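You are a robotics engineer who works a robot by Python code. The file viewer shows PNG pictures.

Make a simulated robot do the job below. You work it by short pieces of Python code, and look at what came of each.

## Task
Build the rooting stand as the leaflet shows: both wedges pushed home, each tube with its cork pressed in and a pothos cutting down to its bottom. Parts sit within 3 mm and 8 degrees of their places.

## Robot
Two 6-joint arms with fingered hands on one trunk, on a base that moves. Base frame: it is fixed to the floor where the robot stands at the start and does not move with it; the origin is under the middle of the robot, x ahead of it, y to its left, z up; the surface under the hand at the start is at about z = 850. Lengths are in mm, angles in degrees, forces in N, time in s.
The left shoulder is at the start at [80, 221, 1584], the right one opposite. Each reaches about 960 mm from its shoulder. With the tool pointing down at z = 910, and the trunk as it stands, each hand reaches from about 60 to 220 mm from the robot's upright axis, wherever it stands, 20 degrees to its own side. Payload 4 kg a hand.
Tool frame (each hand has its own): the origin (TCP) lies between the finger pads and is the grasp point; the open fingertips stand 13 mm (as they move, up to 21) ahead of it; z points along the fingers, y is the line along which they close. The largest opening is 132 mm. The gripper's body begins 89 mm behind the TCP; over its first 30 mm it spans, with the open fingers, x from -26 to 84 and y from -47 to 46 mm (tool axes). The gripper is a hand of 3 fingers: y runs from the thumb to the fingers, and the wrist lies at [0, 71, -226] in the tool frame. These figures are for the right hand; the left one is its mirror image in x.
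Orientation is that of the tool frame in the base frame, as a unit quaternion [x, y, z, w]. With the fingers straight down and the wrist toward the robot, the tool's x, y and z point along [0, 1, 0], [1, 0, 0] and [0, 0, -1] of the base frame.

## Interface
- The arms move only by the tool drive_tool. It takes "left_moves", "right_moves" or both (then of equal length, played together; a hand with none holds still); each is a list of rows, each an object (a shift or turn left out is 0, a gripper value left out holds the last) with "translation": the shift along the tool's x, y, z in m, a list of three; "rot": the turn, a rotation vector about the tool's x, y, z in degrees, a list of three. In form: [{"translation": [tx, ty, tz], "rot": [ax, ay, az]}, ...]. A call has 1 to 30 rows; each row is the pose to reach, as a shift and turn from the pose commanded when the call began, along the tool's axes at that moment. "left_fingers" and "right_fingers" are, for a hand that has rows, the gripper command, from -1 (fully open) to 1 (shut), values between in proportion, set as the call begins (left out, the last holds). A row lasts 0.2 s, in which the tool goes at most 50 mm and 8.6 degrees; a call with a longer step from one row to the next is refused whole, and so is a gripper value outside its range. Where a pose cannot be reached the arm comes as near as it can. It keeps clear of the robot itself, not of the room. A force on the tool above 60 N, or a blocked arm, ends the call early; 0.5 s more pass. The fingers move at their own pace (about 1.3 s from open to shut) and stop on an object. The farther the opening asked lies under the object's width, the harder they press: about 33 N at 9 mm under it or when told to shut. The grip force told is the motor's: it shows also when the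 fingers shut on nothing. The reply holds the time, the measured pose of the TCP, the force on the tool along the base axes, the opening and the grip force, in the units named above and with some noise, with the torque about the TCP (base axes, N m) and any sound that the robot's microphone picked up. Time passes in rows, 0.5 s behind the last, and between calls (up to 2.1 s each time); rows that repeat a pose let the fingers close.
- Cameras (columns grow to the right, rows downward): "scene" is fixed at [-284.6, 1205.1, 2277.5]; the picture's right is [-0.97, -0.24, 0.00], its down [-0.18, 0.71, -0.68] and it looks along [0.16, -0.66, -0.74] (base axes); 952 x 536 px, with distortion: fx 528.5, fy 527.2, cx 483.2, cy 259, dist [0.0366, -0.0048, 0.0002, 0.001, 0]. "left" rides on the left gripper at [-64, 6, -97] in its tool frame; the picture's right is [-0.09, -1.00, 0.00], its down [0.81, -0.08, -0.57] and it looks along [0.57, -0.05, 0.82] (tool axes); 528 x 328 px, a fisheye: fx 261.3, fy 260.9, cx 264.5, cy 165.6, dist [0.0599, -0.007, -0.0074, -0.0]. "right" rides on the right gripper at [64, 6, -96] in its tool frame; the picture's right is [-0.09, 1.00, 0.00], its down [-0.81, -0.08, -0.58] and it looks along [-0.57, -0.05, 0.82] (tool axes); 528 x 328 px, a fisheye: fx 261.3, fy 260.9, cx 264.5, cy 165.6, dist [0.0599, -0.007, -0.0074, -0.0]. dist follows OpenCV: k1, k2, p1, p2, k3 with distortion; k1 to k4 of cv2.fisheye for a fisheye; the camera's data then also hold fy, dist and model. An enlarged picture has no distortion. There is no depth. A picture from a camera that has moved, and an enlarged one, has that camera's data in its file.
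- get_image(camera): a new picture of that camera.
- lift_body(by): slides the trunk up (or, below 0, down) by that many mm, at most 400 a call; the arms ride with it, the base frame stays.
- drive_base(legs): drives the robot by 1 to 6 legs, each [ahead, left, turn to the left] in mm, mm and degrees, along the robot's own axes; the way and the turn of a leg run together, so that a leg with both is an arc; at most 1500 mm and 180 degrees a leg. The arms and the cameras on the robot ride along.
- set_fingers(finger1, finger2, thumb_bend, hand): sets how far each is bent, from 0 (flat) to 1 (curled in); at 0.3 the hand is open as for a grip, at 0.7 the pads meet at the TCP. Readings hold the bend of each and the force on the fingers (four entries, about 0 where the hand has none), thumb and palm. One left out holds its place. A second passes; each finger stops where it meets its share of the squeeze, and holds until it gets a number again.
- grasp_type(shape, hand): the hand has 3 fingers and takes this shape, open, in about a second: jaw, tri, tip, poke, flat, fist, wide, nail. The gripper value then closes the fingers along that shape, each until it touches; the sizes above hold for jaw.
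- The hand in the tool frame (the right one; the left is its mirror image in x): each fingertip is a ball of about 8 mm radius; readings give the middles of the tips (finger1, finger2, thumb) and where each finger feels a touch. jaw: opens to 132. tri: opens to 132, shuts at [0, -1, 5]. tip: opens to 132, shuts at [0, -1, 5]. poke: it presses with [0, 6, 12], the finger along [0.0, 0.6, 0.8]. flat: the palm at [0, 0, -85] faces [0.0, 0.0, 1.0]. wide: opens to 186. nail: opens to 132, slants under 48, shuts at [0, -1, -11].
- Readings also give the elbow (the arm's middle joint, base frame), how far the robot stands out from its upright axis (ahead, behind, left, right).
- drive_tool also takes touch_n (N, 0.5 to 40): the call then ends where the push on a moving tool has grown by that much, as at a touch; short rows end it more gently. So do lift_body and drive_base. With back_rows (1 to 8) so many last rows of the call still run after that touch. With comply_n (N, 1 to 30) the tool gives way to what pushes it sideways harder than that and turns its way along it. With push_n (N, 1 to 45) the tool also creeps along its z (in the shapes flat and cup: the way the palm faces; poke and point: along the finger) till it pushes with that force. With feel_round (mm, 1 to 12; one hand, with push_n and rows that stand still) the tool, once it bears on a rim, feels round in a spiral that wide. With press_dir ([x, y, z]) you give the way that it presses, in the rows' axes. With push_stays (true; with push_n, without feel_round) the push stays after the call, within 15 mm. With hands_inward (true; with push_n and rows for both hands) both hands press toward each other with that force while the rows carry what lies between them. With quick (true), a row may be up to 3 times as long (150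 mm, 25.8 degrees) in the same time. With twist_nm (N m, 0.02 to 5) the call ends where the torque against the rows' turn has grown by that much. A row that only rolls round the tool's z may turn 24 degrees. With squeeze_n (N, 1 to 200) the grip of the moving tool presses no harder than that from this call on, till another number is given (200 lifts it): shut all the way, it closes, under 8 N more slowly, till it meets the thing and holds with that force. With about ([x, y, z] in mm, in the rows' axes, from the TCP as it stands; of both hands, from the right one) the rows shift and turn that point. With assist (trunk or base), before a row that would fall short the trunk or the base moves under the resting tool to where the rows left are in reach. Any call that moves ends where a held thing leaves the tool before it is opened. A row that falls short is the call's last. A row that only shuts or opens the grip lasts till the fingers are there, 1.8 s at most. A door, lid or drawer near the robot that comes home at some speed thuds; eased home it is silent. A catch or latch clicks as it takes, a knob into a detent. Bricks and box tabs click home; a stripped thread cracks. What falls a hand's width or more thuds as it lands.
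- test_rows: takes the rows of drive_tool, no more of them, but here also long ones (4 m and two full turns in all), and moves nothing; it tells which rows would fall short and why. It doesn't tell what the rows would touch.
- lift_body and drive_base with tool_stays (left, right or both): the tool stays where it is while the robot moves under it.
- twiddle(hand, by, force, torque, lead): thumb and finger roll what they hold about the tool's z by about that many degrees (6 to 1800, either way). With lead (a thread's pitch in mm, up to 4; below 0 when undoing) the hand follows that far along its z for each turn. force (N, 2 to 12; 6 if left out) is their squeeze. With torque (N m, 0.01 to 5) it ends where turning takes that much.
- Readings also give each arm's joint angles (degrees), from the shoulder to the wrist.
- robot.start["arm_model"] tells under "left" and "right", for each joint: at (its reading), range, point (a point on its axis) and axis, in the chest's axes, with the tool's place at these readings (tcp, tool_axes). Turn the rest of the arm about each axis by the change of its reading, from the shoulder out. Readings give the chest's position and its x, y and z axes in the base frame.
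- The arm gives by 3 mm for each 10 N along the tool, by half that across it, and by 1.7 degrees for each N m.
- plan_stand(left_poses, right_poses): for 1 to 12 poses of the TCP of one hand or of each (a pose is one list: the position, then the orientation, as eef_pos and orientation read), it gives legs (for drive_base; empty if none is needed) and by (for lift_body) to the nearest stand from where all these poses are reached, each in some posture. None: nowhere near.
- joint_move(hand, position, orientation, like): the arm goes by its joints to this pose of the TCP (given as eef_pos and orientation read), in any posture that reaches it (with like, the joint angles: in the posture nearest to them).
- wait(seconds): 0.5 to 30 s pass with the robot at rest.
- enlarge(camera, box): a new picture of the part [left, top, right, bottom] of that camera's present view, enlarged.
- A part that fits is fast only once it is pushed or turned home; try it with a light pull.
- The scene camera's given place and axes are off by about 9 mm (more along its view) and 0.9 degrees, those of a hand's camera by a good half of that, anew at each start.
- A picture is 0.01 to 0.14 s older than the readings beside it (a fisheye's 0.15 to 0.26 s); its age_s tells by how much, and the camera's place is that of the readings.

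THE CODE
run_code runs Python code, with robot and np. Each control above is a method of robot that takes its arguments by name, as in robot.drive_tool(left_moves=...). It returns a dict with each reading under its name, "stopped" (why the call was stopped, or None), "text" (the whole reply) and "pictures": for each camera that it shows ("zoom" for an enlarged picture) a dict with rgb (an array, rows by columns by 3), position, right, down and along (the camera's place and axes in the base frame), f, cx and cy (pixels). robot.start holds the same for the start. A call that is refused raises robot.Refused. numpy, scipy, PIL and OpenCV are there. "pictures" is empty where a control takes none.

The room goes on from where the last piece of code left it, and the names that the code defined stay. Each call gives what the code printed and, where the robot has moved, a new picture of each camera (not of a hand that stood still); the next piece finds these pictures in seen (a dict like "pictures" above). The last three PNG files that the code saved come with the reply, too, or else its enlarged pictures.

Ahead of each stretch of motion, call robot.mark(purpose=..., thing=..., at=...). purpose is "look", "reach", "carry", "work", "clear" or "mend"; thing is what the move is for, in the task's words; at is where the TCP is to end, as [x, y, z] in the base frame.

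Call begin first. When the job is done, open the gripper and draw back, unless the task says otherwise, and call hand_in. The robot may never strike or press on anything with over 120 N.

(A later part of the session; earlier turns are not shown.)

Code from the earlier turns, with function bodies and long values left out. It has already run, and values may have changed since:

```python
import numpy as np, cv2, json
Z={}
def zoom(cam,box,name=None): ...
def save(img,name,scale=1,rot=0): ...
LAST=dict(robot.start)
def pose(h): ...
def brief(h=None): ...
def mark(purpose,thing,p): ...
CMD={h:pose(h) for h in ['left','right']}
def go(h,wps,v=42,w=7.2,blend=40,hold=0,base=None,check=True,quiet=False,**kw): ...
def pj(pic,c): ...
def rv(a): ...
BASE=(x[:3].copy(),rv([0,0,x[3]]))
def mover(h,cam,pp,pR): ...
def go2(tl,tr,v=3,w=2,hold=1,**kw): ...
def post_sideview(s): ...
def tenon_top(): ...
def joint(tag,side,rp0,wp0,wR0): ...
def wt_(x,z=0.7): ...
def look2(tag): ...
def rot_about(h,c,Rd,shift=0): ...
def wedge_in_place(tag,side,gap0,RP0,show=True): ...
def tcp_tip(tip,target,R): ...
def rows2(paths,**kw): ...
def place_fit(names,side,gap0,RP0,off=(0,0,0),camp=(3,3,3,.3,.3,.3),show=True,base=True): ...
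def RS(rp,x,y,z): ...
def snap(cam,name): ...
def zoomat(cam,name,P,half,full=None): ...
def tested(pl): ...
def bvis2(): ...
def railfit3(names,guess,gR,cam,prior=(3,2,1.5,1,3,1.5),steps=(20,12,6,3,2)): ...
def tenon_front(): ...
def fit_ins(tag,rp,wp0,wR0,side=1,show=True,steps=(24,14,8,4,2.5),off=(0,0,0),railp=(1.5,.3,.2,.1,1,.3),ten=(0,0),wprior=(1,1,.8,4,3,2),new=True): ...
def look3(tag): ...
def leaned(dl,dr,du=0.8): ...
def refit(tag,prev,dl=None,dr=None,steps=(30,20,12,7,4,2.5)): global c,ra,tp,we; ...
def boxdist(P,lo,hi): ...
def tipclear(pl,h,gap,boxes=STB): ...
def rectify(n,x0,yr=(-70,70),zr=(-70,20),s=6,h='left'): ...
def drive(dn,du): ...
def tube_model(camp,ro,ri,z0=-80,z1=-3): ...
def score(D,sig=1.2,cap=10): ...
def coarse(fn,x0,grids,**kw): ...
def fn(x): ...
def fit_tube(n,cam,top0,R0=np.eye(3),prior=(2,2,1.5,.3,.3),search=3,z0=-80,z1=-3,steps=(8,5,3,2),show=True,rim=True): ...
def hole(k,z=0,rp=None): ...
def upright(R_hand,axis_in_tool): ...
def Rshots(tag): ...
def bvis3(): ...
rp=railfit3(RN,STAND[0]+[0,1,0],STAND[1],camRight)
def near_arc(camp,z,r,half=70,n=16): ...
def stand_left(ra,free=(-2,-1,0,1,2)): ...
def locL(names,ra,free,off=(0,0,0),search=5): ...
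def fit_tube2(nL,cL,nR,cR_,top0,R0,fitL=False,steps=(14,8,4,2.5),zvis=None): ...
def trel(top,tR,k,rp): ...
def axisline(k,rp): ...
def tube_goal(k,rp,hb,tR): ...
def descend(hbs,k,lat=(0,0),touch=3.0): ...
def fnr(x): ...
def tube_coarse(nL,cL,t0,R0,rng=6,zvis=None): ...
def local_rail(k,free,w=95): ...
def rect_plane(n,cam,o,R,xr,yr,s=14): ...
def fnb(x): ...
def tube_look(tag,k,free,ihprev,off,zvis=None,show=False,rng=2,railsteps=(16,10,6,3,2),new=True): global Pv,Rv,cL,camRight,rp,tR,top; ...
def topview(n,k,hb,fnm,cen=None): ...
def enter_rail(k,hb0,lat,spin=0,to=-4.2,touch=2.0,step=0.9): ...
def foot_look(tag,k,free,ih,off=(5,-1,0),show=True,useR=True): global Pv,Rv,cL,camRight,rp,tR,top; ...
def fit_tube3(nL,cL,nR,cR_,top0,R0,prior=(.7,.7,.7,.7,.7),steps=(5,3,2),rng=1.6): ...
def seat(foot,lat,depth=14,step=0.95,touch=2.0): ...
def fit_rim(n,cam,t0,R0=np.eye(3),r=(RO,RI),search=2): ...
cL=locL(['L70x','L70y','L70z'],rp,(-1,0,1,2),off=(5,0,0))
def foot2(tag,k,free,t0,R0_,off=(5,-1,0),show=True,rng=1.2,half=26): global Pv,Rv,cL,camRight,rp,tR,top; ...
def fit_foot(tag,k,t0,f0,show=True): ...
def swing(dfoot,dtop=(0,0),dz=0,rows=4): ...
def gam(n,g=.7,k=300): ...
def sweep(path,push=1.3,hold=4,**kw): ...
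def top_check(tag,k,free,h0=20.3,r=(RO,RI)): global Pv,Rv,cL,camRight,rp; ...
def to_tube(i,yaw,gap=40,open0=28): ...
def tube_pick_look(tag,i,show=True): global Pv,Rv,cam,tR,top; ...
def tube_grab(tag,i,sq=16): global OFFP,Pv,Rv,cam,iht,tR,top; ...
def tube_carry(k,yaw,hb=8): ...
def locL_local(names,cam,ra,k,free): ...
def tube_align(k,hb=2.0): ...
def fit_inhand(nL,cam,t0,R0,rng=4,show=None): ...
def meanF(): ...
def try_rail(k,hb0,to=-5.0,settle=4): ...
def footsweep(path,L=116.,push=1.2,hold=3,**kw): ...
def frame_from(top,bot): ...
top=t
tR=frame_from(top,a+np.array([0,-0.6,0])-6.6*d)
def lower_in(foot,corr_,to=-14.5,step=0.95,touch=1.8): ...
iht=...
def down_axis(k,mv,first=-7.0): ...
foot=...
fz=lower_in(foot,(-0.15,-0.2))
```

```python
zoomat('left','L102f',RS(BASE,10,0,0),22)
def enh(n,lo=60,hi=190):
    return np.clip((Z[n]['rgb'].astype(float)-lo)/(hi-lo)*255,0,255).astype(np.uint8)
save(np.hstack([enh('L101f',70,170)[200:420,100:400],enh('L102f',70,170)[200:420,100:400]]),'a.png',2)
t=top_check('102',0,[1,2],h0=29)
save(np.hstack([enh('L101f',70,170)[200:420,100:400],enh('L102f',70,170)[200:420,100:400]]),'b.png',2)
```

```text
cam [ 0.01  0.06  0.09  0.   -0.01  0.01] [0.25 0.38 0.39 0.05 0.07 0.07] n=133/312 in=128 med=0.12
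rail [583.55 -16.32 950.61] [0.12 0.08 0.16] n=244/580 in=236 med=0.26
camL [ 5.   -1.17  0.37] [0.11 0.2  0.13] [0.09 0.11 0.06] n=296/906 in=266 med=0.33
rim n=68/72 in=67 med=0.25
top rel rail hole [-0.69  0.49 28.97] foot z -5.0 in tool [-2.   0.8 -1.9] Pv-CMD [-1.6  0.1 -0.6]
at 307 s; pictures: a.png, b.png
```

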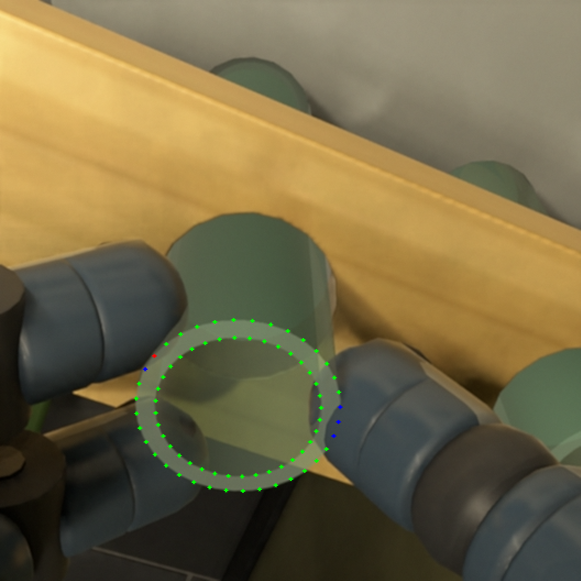

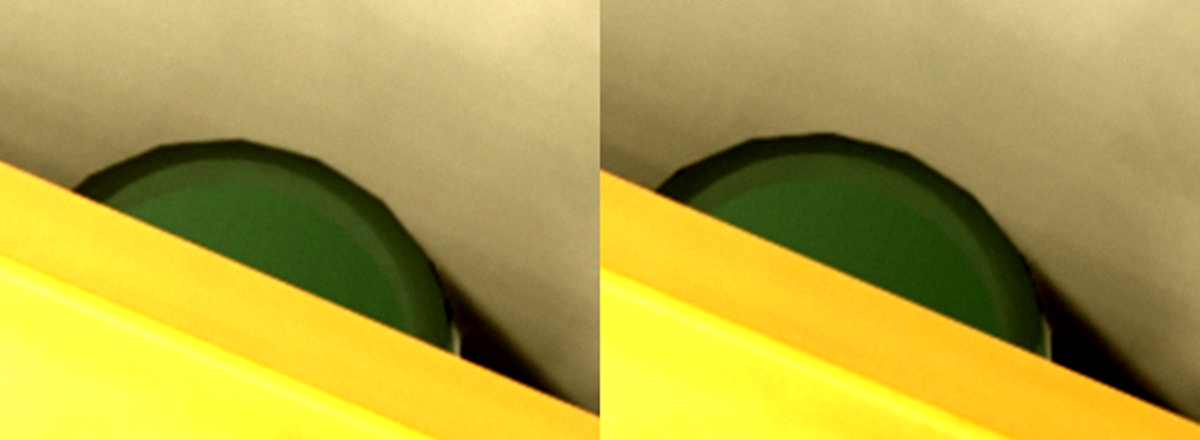

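```python
def sweep2(path,push=1.3,hold=4,**kw):
    """path of (shift n,u at the rail's level, further foot offset n,u), with a light push along the tool"""
    p0,R0=CMD['left'];W=[];hr=max(20,pose('left')[0][2]-rp[0][2]+3)
    for s in path:
        f=np.array([s[2],s[3],0.]);w=np.cross([0,0,-1.],f)/78.;W.append((p0+[s[0],s[1],0]-f*hr/78.,rv(np.degrees(w))@R0))
    b=pose('left')[0];r=rows2({'left':W+[W[-1]]*hold},push_n=push,**kw);brief('left');d=pose('left')[0]-b
    CMD['left']=(W[-1][0]+[0,0,d[2]],W[-1][1]);print('moved',d.round(1));return r
r=sweep2([(0.2,-0.5,0,-0.4),(0.4,-1.0,0,-0.8),(0.4,-1.0,0.5,-1.2),(0.4,-1.0,-0.5,-1.2),(0.4,-1.0,-0.8,-0.6),(0.4,-0.8,0,-0.3)],push=1.2,hold=4)
zoomat('left','L103f',RS(BASE,10,0,0),22);save(np.hstack([enh('L102f',70,170)[200:420,100:400],enh('L103f',70,170)[200:420,100:400]]),'b.png',2)
```

```text
left t308.8 p [579.81 -18.05 979.1 ] y [-0.31  0.95 -0.03] z [ 0.02 -0.02 -1.  ] F [-0.1   1.51  1.6 ] gap 18.1 gf 15.9 q [-48.9  22.3  88.   15.3 -71.4 157. ]
moved [-0.1  0.1  0. ]
at 309 s; pictures: scene, b.png
```

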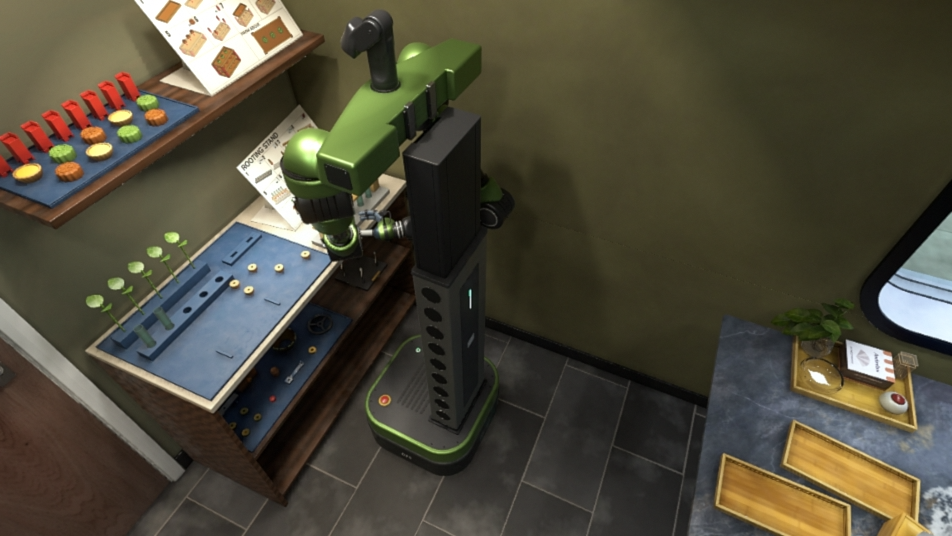

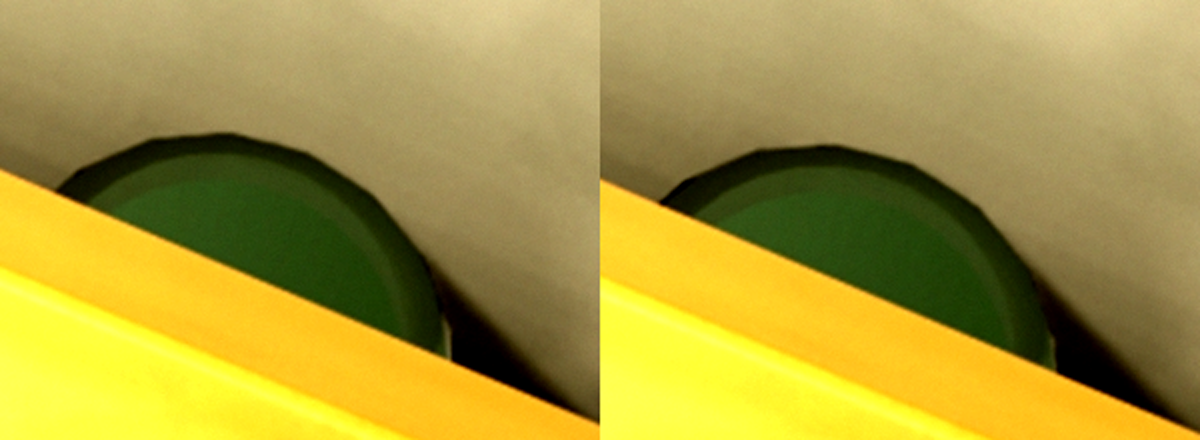

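```python
t=top_check('103',0,[1,2],h0=29)
zoomat('left','L103f',RS(BASE,10,0,0),16)
def footmap(n,cam,k,zrel=0,sc=20,half=17):
    g=np.arange(-half,half,1/sc);N_,U_=np.meshgrid(-g,-g,indexing='ij')
    P=np.stack([N_.ravel(),U_.ravel()+56.15*k,np.full(N_.size,zrel)],1)@BASE[1].T+BASE[0]
    uv=pj(Z[n],(P-cam[0])@cam[1]).reshape(len(g),len(g),2).astype(np.float32)
    return cv2.remap(Z[n]['rgb'],uv[...,0],uv[...,1],cv2.INTER_CUBIC)
im=footmap('L103f',cL,0);im=np.clip((im.astype(float)-50)/110*255,0,255).astype(np.uint8)
for r_ in (13.05,10.14):
    for a_ in np.radians(np.arange(0,360,6)): cv2.circle(im,(int(340+20*r_*np.cos(a_)),int(340+20*r_*np.sin(a_))),1,(255,0,0),-1)
save(im,'b.png',1.3)
```

```text
cam [ 0.03 -0.07  0.12  0.    0.01 -0.  ] [0.25 0.38 0.39 0.05 0.07 0.07] n=133/312 in=128 med=0.12
rail [583.53 -16.34 950.62] [0.12 0.09 0.16] n=241/580 in=233 med=0.25
camL [ 5.01 -0.88  0.08] [0.12 0.08 0.06] [0.09 0.11 0.06] n=293/906 in=268 med=0.31
rim n=67/72 in=67 med=0.25
top rel rail hole [-0.64  0.32 28.99] foot z -5.0 in tool [-2.   0.8 -2. ] Pv-CMD [-2.   0.6 -0.6]
at 309 s; pictures: a.png, b.png
```

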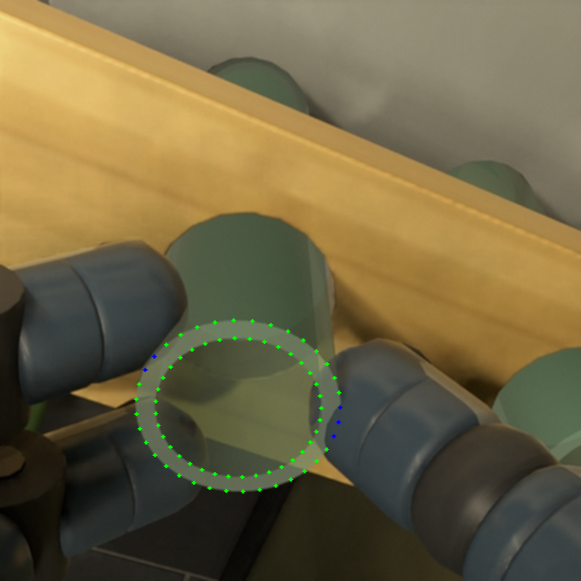

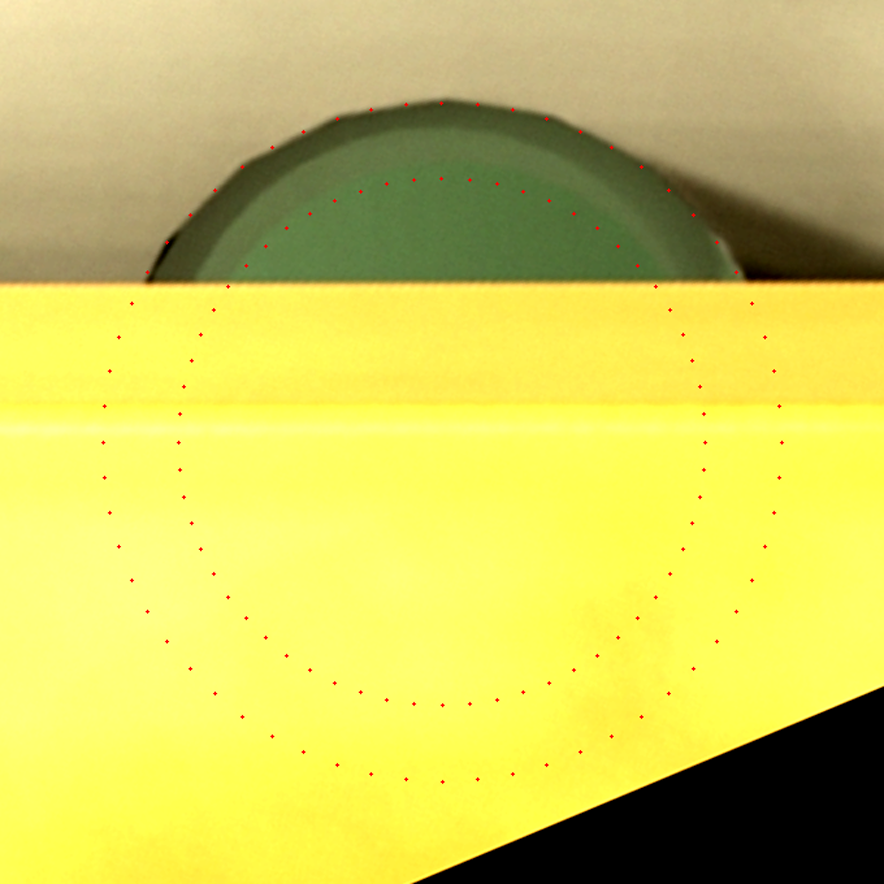

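```python
r=sweep2([(0,0.2,-0.8,0.2),(0,0.3,-1.6,0.4),(0,0.3,-2.4,0.5),(0,0.3,-2.8,0.5),(0,0.3,-2.0,0.5),(0,0.3,-1.2,0.5)],push=1.1,hold=5)
```

```text
left t311.2 p [580.1  -17.99 979.3 ] y [-0.31  0.95 -0.02] z [ 0.01 -0.01 -1.  ] F [-0.67  0.78 -0.4 ] gap 18.2 gf 16.3 q [-48.7  22.9  87.3  15.7 -72.2 157.2]
moved [0.3 0.1 0.2]
at 311 s; pictures: scene
```

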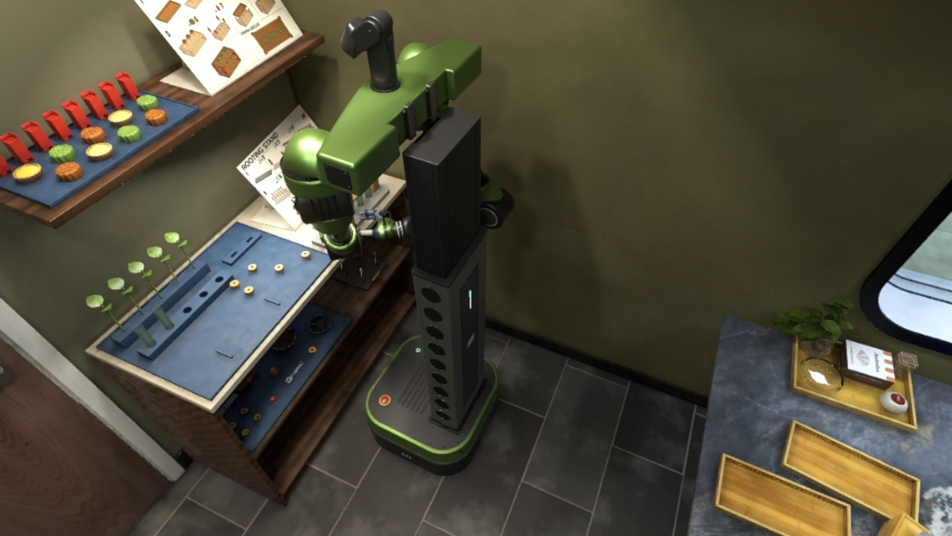

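```python
def footshow(tag,k,free,h0=29,name='b.png'):
    t=top_check(tag,k,free,h0=h0);zoomat('left','L%sf'%tag,RS(BASE,10,56.15*k,0),18)
    im=footmap('L%sf'%tag,cL,k);im=np.clip((im.astype(float)-50)/110*255,0,255).astype(np.uint8)
    for r_ in (13.05,10.14):
        for a_ in np.radians(np.arange(0,360,6)): cv2.circle(im,(int(340+20*r_*np.cos(a_)),int(340+20*r_*np.sin(a_))),1,(255,0,0),-1)
    save(im[:300],name,1.3);return t
t=footshow('104',0,[1,2]);print(meanF(),LAST['left_fingertips'],LAST['text'][:600])
```

```text
cam [ 0.04 -0.06 -0.11  0.    0.   -0.  ] [0.25 0.38 0.4  0.05 0.07 0.07] n=132/312 in=124 med=0.12
rail [583.64 -16.34 950.6 ] [0.11 0.09 0.14] n=243/580 in=235 med=0.26
camL [ 4.23 -0.7  -0.6 ] [0.2  0.22 0.06] [0.09 0.11 0.06] n=294/906 in=271 med=0.31
rim n=69/72 in=67 med=0.24
top rel rail hole [-0.45  0.51 29.1 ] foot z -4.9 in tool [-1.9  0.9 -2.1] Pv-CMD [-2.2  0.6 -0.8]
[-0.16  0.13  0.82] [[-12.3, 15.6, 4.6], [12.2, 11.8, 5.1], [-0.3, -17.3, 3.2]] time: 311.2
left_eef_pos: [565.1, -132.3, 979.3]
left_orientation: [-0.06, 0.998, -0.008, 0.001]
left_wrist_force: [-0.5, 0.9, -0.4]
left_mean force: [-0.13, 0.16, 0.82]
left_moment: [0.01, 0.02, 0.05]
left_finger_gap: 18.2
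left_gripper_force: 16.3
left_shape: tip
left_bend: [0.65, 0.68, 0.64]
left_finger forces: [10.4, 6.8, 0.1, 0.1, 14.1, 0.0]
left_fingertips: [[-12.3, 15.6, 4.6], [12.2, 11.8, 5.1], [-0.3, -17.3, 3.2]]
left_touch: [[-7.8, 11.9, 4.3], [6.6, 9.0, 3.8], [-0.2, -11.1, 3.4]]
left_joint angles: [-48.7, 22.9, 0.0, 87.3, 15.7, -72.2, 157.2]
left_elbow: [389.6, 233.4, 1125.9]
right_e
at 311 s; pictures: a.png, b.png
```

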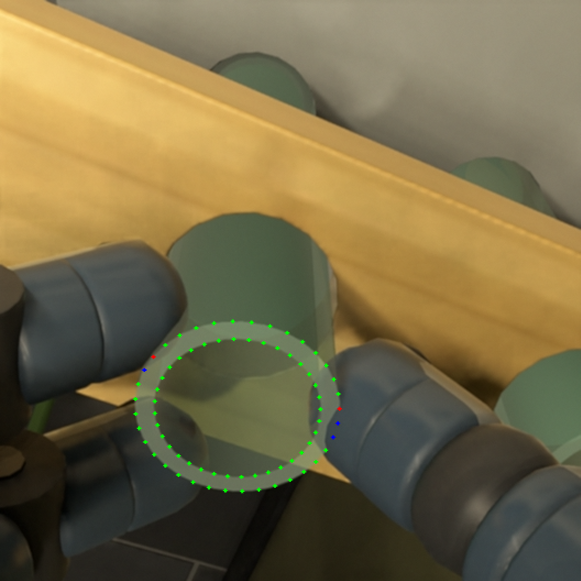

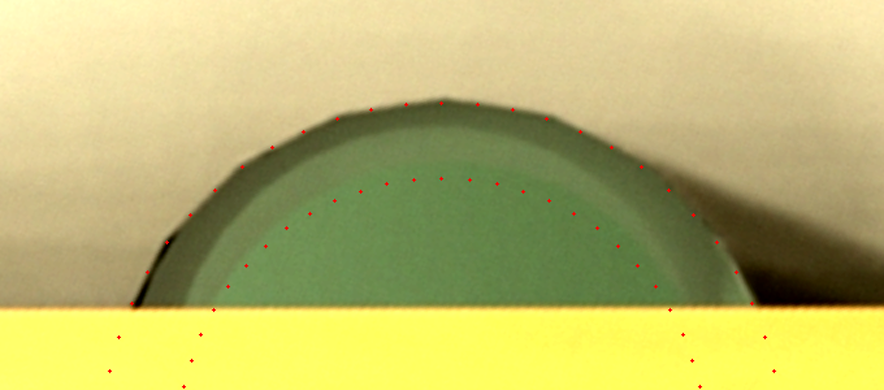

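```python
p0,R0=CMD['left'];mark('mend','tube 3',p0+[0,0,2])
r=rows2({'left':[(p0+[0,0,1.2],R0)]+[(p0+[0,0,2.0],R0)]*4});brief('left');print(meanF())
t=footshow('105',0,[1,2],h0=31)
```

```text
left t312.3 p [580.   -19.03 980.8 ] y [-0.31  0.95 -0.02] z [ 0.01 -0.01 -1.  ] F [-1.    0.41 -0.2 ] gap 18.1 gf 15.6 q [-48.6  23.   87.4  15.7 -72.4 157.2]
[ 0.14  0.47 -0.47]
cam [ 0.13 -0.01  0.   -0.    0.01  0.  ] [0.25 0.38 0.4  0.05 0.07 0.07] n=133/312 in=124 med=0.13
rail [583.65 -16.34 950.59] [0.11 0.1  0.14] n=243/580 in=235 med=0.26
camL [ 4.79 -1.04  0.29] [0.06 0.16 0.07] [0.09 0.11 0.06] n=299/906 in=271 med=0.28
rim n=68/72 in=65 med=0.20
top rel rail hole [ 0.66  0.57 30.7 ] foot z -3.3 in tool [-2.3  0.9 -2.4] Pv-CMD [-1.4  0.6 -1.5]
at 312 s; pictures: scene, a.png, b.png
```

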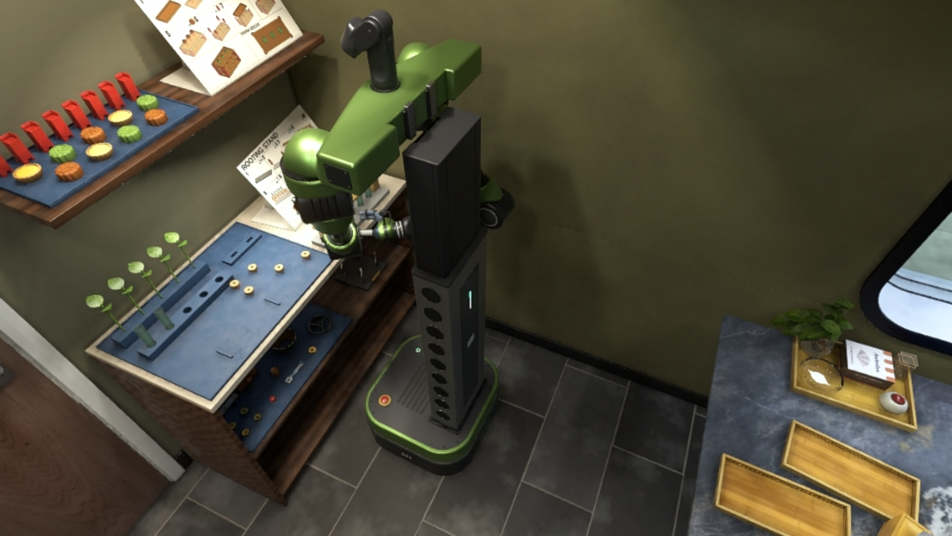

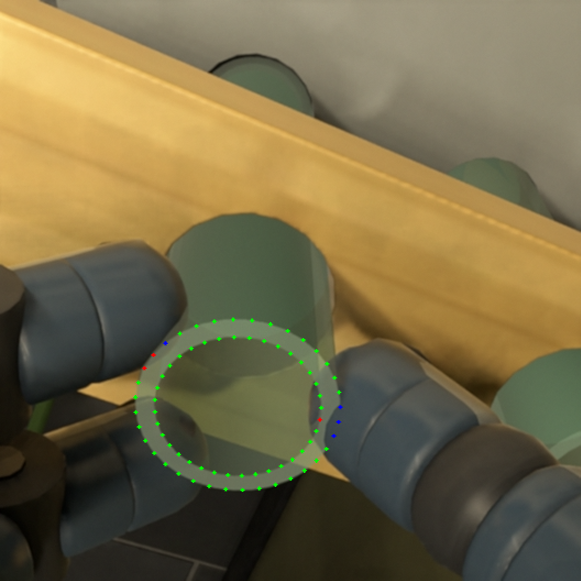

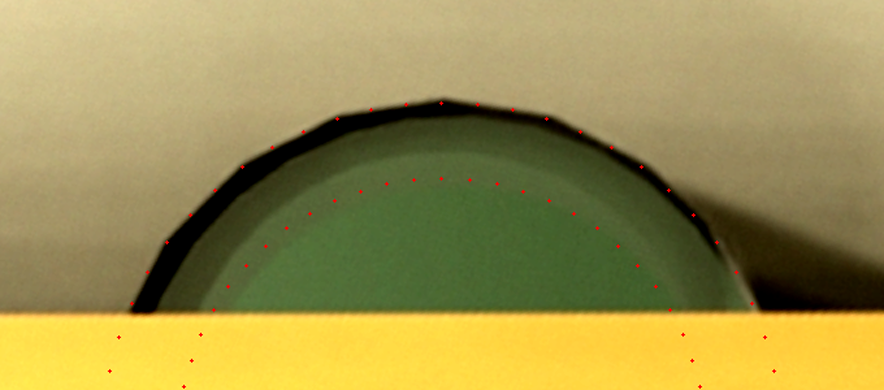

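```python
mark('carry','tube 3',hole(0,20,rp))
fz=lower_in(np.array([0,0,-3.3]),(0.1,0.15));t=footshow('106',0,[1,2],h0=34.2+fz)
```

```text
left t315.5 p [581.28 -18.27 970.8 ] y [-0.31  0.95 -0.02] z [ 0.01 -0.01 -1.  ] F [-0.23 -0.35  0.6 ] gap 18.1 gf 15.8 q [-48.6  22.7  86.   15.9 -70.7 156.7]
None went [  1.27   0.77 -10.  ] foot z -13.3
cam [-0.05 -0.02  0.02  0.01  0.    0.01] [0.25 0.38 0.4  0.05 0.07 0.07] n=136/312 in=125 med=0.13
rail [583.72 -16.34 950.61] [0.11 0.14 0.13] n=241/580 in=232 med=0.25
camL [ 4.03 -0.67  1.66] [-0.04  0.14  0.14] [0.09 0.1  0.07] n=290/906 in=244 med=0.28
rim n=67/72 in=64 med=0.23
top rel rail hole [ 1.23  0.28 21.2 ] foot z -12.8 in tool [-2.5  0.9 -2.6] Pv-CMD [-0.9  0.3  0.7]
at 315 s; pictures: scene, left, a.png, b.png
```

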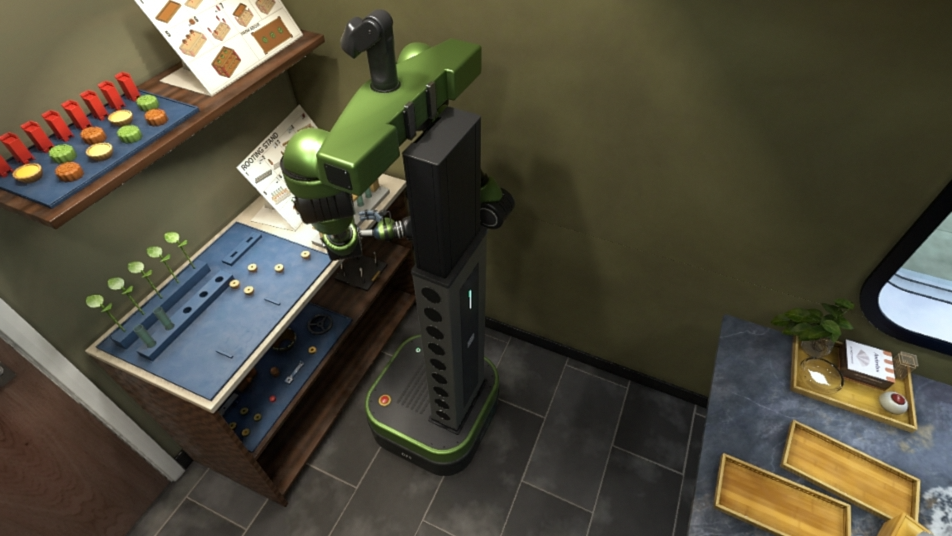

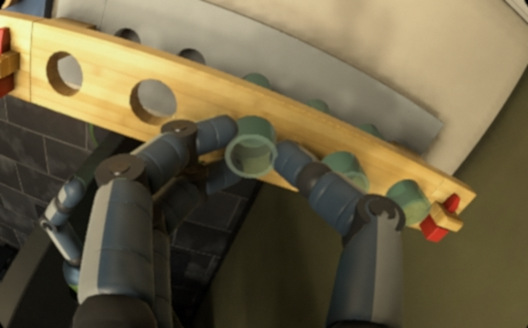

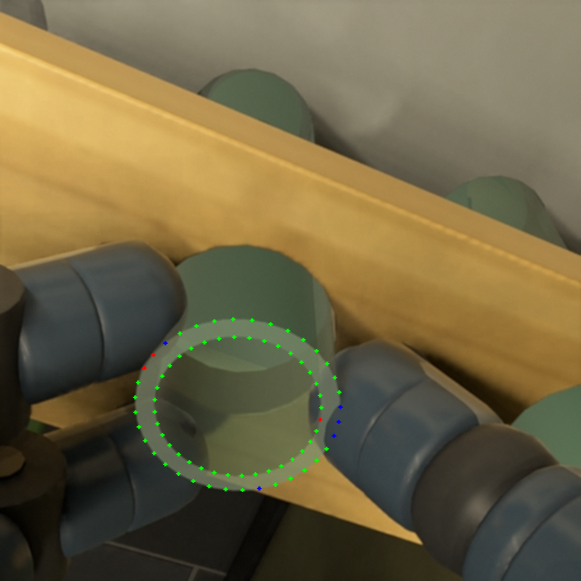

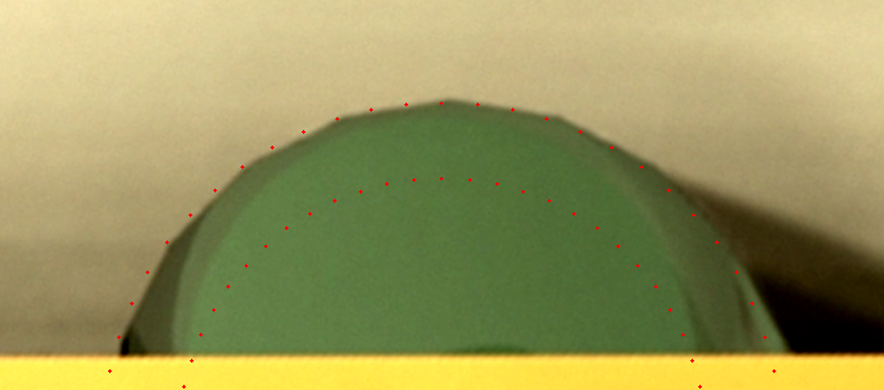

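```python
p0,R0=CMD['left'];CMD['left']=(p0,R0)
r=rows2({'left':[(p0+[-0.4,0,-0.8],R0)]})
mark('clear','tube 3',CMD['left'][0]+[0,0,34])
r=to_tube(3,120);tube_pick_look('107',3)
```

```text
first rows [[0.0, 0.0, 16.4], [4.4, 23.0, 35.9], [12.4, 64.4, 39.3]] last [[-33.3, -95.7, 39.5], [-19.4, -55.7, 37.1], [-5.5, -15.9, 34.1], [-0.7, -2.0, 11.3], [0.0, 0.0, 0.0]]
left t323.1 p [765.46 672.57 972.3 ] y [-0.5   0.87 -0.01] z [ 0.01 -0.01 -1.  ] F [-0.2  -0.55 -0.6 ] gap 41.8 gf 0.1 q [ 29.9  35.3  66.   41.1 -98.3  97.4]
tube top [762.18 672.16 971.11] axis [0. 0. 1.] [0.05 0.04 0.09 0.06 0.09] n=99/100 in=98 med=0.09
in tool [-0.08 -0.6  -1.04] CMD-Pv [ 8.7 -0.4  5. ]
at 323 s; pictures: scene, left, a.png
```

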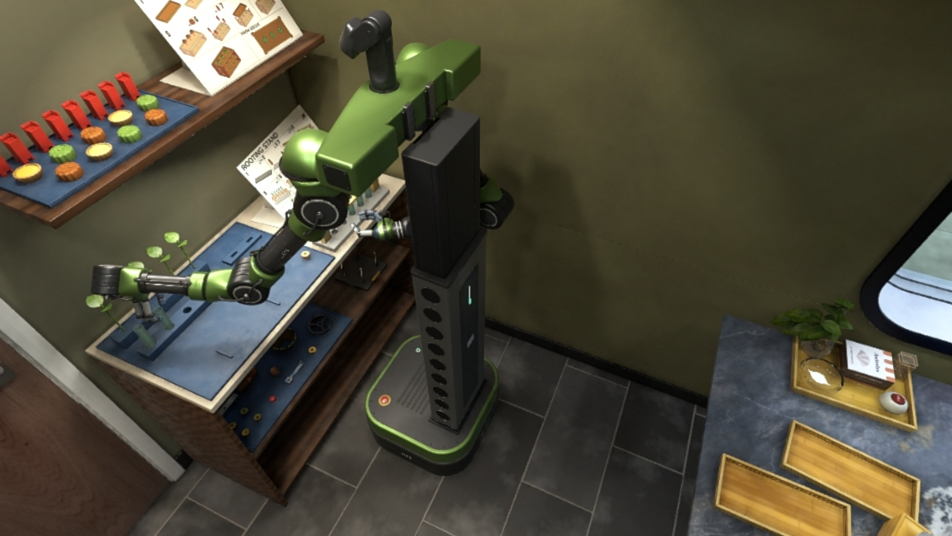

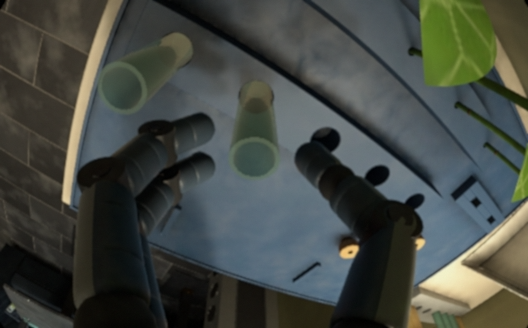

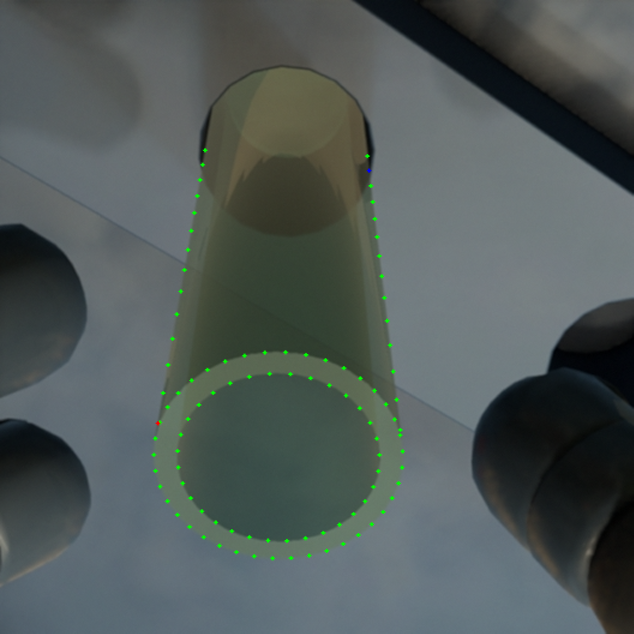

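```python
ok=tube_grab('108',3);print(ok)
if ok:
    iht=(iht[0],rv([0,1.0,0])@np.array([[1,0,0],[0,-1,0],[0,0,-1.]]));print(iht[1][:,2])
    r=tube_carry(1,108)
    ih=tube_look('109',1,[2],iht,(5,-1,1),show=True,rng=4)
```

```text
left t325.1 p [765.45 668.59 973.  ] y [-0.5   0.87 -0.01] z [ 0.01 -0.01 -1.  ] F [0.59 0.12 0.6 ] gap 18.4 gf 11.8 q [ 29.7  35.   66.4  41.1 -98.3  97.6]
[[-12.1, 17.8, 5.3], [12.2, 13.6, 4.5], [0.1, -17.8, 3.1]] [5.4, 3.9, 0.0, 0.0, 8.7, 0.0]
tube top [762.81 672.65 971.7 ] axis [ 0.01 -0.    1.  ] [0.06 0.04 0.1  0.07 0.1 ] n=91/100 in=87 med=0.14
in tool [-2.3   1.18 -1.48] [-0.01 -0.02 -1.  ]
True
[-0.02  0.   -1.  ]
first rows [[0.0, 0.0, 15.6], [-0.3, -1.2, 49.3], [-9.9, -32.8, 66.9]] last [[54.8, 94.6, 19.2], [39.4, 57.5, 19.3], [16.6, 24.4, 17.3], [2.0, 3.9, 10.0], [0.0, 0.0, 0.0]]
left t330.7 p [ 579.     36.56 1074.6 ] y [-0.31  0.95 -0.01] z [ 0.02 -0.   -1.  ] F [-0.27 -0.67 -1.4 ] gap 17.8 gf 16.1 q [-45.   22.5 105.1  16.3 -89.9 158.3]
cam [ 0.02  0.1  -0.04 -0.01 -0.01 -0.  ] [0.25 0.38 0.4  0.06 0.07 0.07] n=133/312 in=128 med=0.12
rail [583.64 -16.36 950.6 ] [0.12 0.09 0.17] n=243/580 in=238 med=0.25
camL [ 5.18 -3.45  1.54] [ 0.25  0.17 -0.03] [0.2  0.28 0.17] n=341/822 in=327 med=0.23
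 local [ 0.08  0.2   0.02 -0.    0.02  0.11] n=184/320 in=184 med=0.25
tube [ 0.04 -0.1   0.15  0.16  0.53  0.05] [0.03 0.02 0.05 0.01 0.03 0.04] n=183/300 in=175 med=0.23 L 116.20816399153776
bottom rel rail hole [-0.23 -4.1   8.7 ] top [ -0.86  -1.39 124.82] base hole rel rail hole [  0.52  -0.45 -82.3 ]
Pv-CMD [-1.1 -1.8  0.5] in tool [-2.47  1.55 -1.62] [-0.02  0.02 -1.  ]
at 331 s; pictures: scene, left, b.png, a.png, c.png
```

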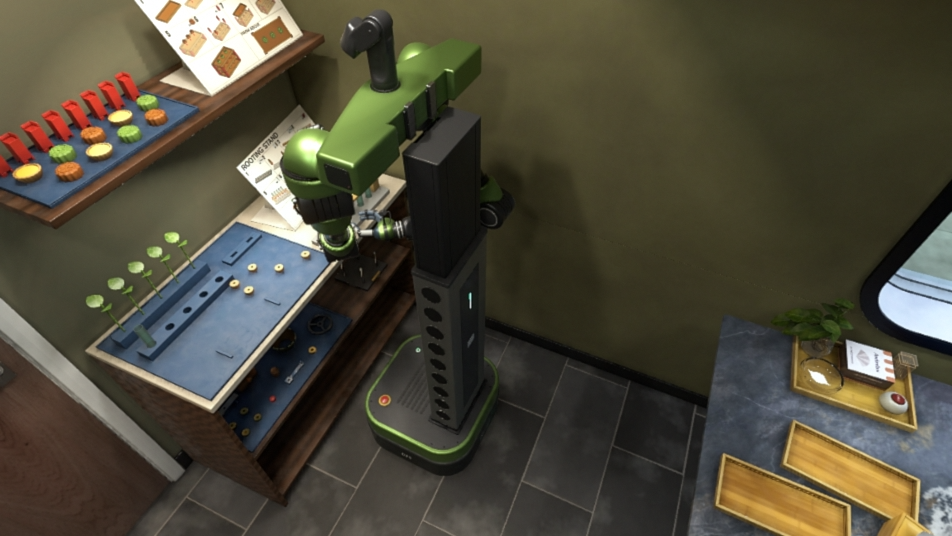

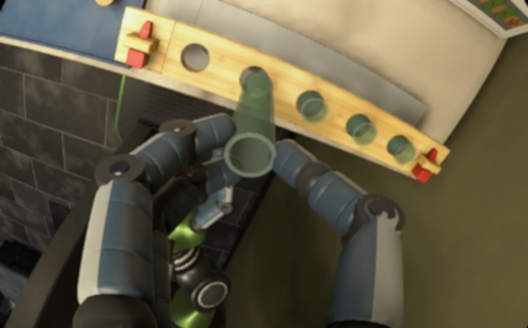

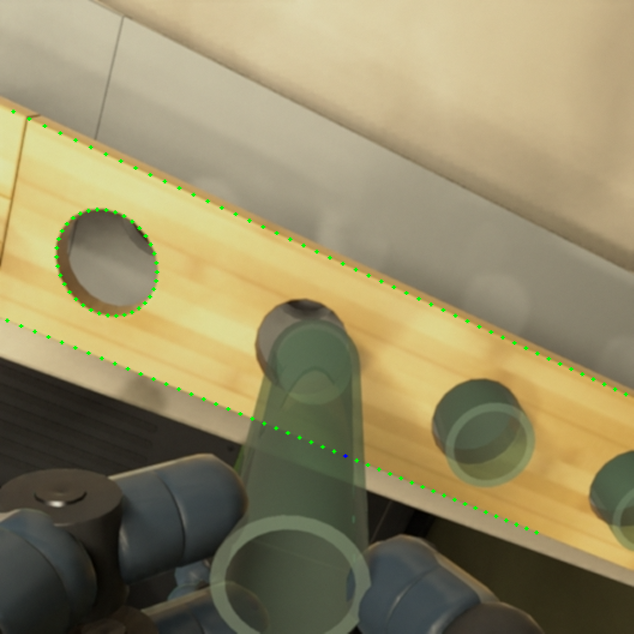

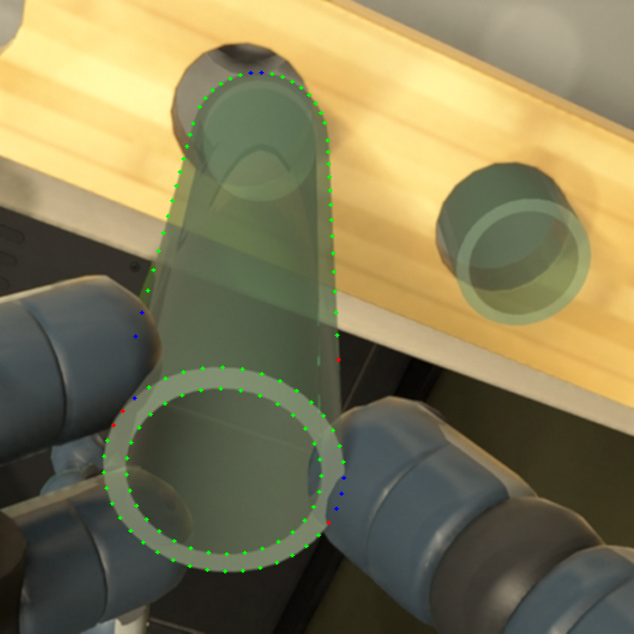

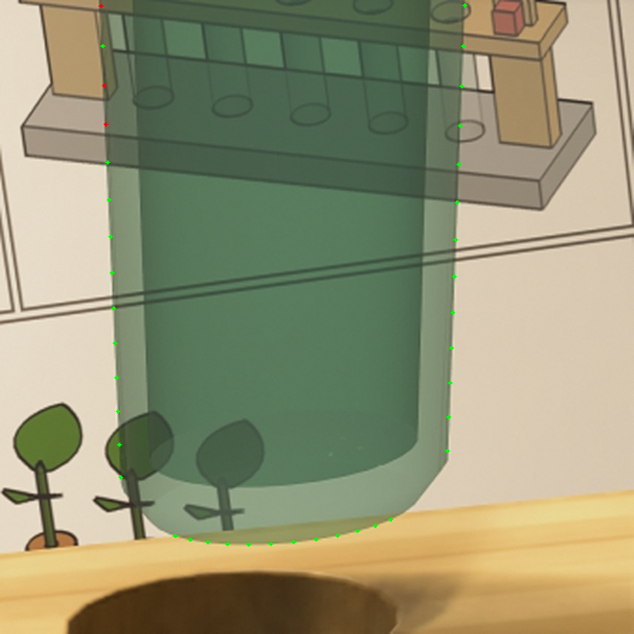

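```python
def tube_align2(k,bias,hb=2.8):
    mv=mover('left',cL,top,tR);g=tube_goal(k,rp,hb,tR);P_,R_=mv(g[0]+np.array([bias[0],bias[1],0]),g[1]);print('move',(P_-CMD['left'][0]).round(2))
    r=go('left',[(P_+[0,0,3],R_,3),(P_,R_)],v=4,w=1.5,hold=5,quiet=True);return r
r=tube_align2(1,(0.3,-1.9));ih=tube_look('110',1,[2],ih,(5,-2,1),show=True,rng=3)
```

```text
move [ 0.38  0.19 -5.91]
cam [-0.05 -0.02  0.    0.01 -0.    0.01] [0.25 0.38 0.4  0.06 0.07 0.07] n=133/312 in=126 med=0.13
rail [583.64 -16.36 950.62] [0.12 0.07 0.18] n=242/580 in=235 med=0.23
camL [ 4.54 -3.02  1.94] [0.23 0.28 0.06] [0.19 0.27 0.16] n=333/822 in=317 med=0.25
 local [ 0.07  0.21  0.02 -0.    0.02  0.1 ] n=190/320 in=187 med=0.27
tube [-0.02 -0.21  0.07  0.04  0.16  0.06] [0.03 0.02 0.05 0.01 0.03 0.05] n=191/300 in=176 med=0.24 L 116.21968310621932
bottom rel rail hole [0.58 1.98 2.18] top [ -0.74   0.99 118.32] base hole rel rail hole [  0.49  -0.45 -82.32]
Pv-CMD [-1.4  0.6 -0.2] in tool [-2.39  1.35 -1.69] [-0.01  0.01 -1.  ]
at 332 s; pictures: scene, left, b.png, a.png, c.png
```

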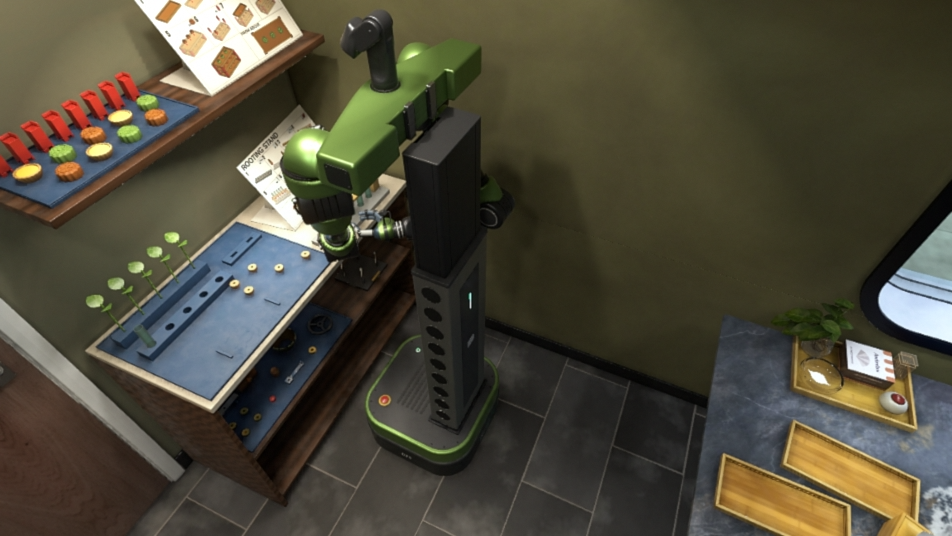

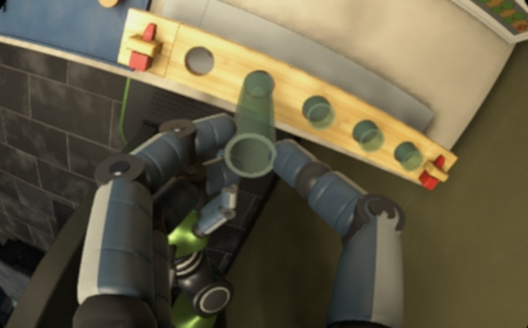

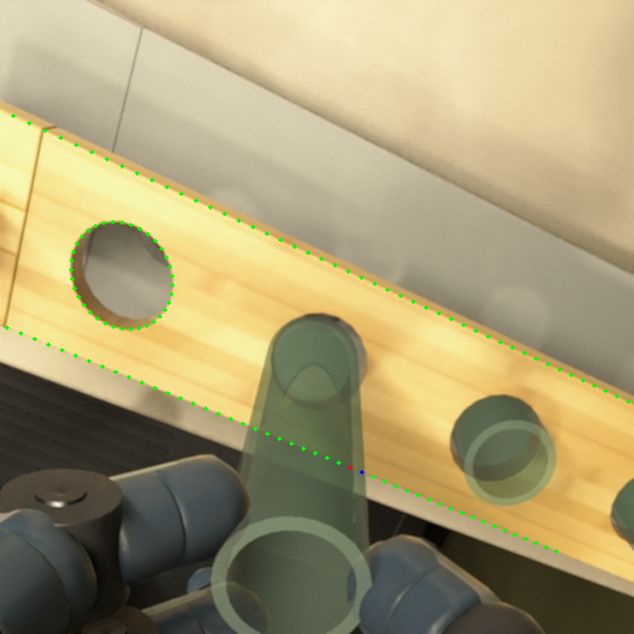

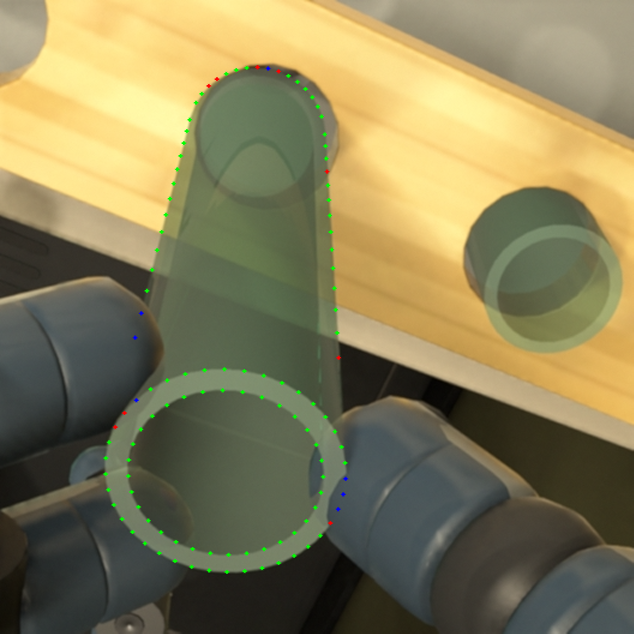

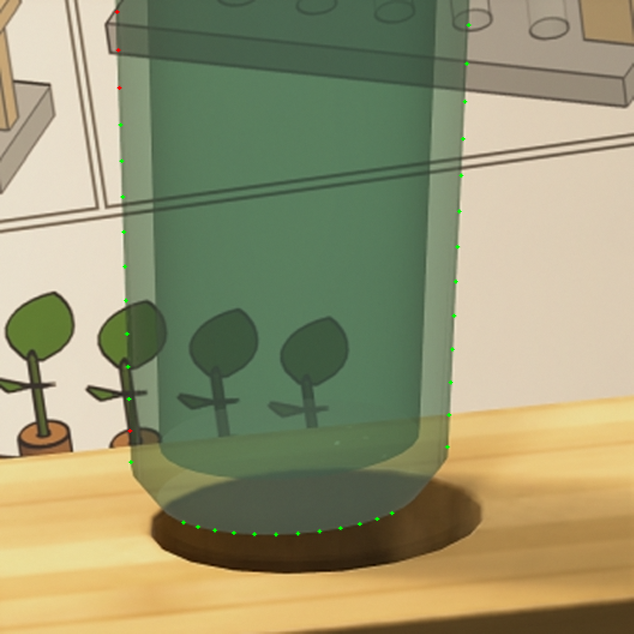

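```python
mv,ok=try_rail(1,1.5,to=-6.0);print(ok);brief('left')
zoomat('right','R111',hole(1,0,rp),24);Z['L111']=zoom('left',[230,60,290,120])
```

```text
dF [ 0.04 -0.02  0.29] [[-10.9, 16.8, 5.4], [11.9, 12.2, 4.4], [-0.8, -16.7, 3.0]]
True
left t335.4 p [ 577.13   36.19 1059.3 ] y [-0.31  0.95 -0.  ] z [ 0.01  0.   -1.  ] F [-1.47 -0.81  0.5 ] gap 17.8 gf 16.0 q [-44.9  21.7 103.7  16.5 -88.3 157.8]
at 335 s; pictures: scene, left, 897_zoom.png, 898_zoom.png
```

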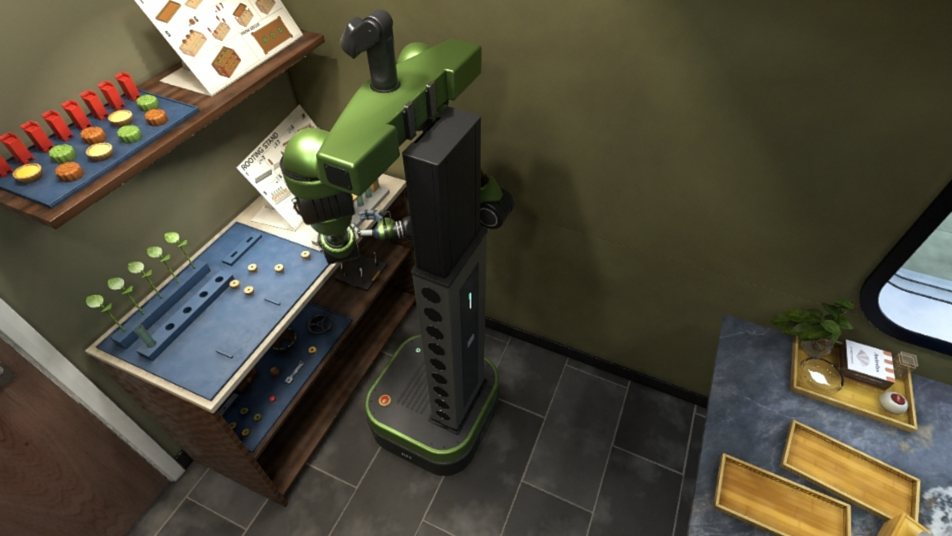

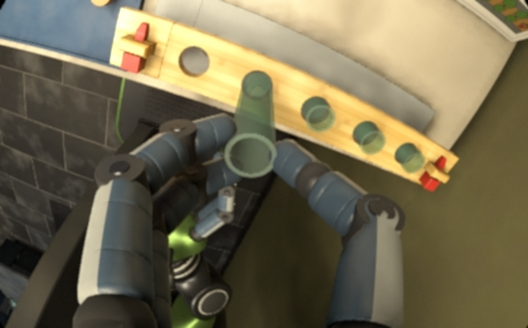

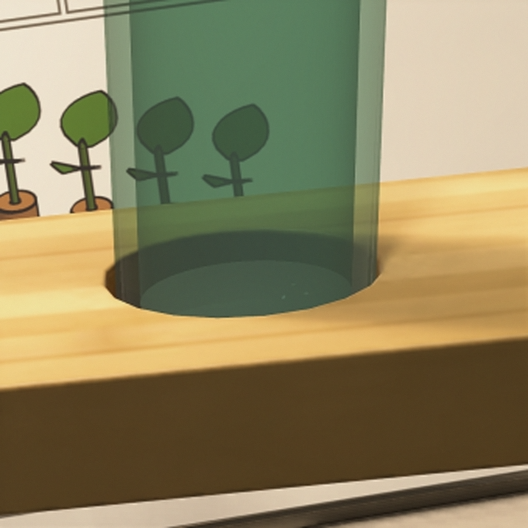

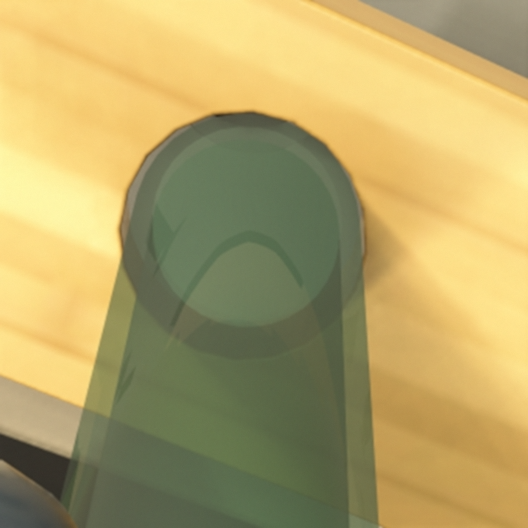

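```python
if down_axis(1,mv,-7.5): foot=foot_look('112',1,[2],ih,off=(5,-2,1),useR=True)
```

```text
left t340.0 p [579.29  36.11 988.8 ] y [-0.31  0.95 -0.  ] z [ 0.01  0.   -1.  ] F [-0.2   0.47  0.1 ] gap 17.3 gf 15.9 q [-44.8  17.5  97.   16.9 -77.8 154.6]
None
cam [-0.01  0.11  0.05 -0.01  0.01 -0.  ] [0.25 0.39 0.39 0.05 0.07 0.07] n=137/312 in=130 med=0.14
rail [583.65 -16.37 950.62] [0.13 0.06 0.18] n=243/580 in=235 med=0.24
camL [ 5.27 -0.6  -0.42] [ 0.3   0.07 -0.01] [0.11 0.14 0.09] n=281/822 in=258 med=0.29
foot by left only [-0.21 -0.74  3.09]
tube [0.  0.  0.  0.9 0. ] [ 0.57 -0.62  0.36  1.4   0.63] [0.03 0.02 0.04 0.01 0.03] n=130/146 in=127 med=0.26
foot rel base hole [-0.89  1.49  3.46] at rail [ 0.09 -0.02 -0.  ] Pv-CMD [-1.4  0.5 -1.1]
at 340 s; pictures: scene, left, b.png, a.png, c.png
```

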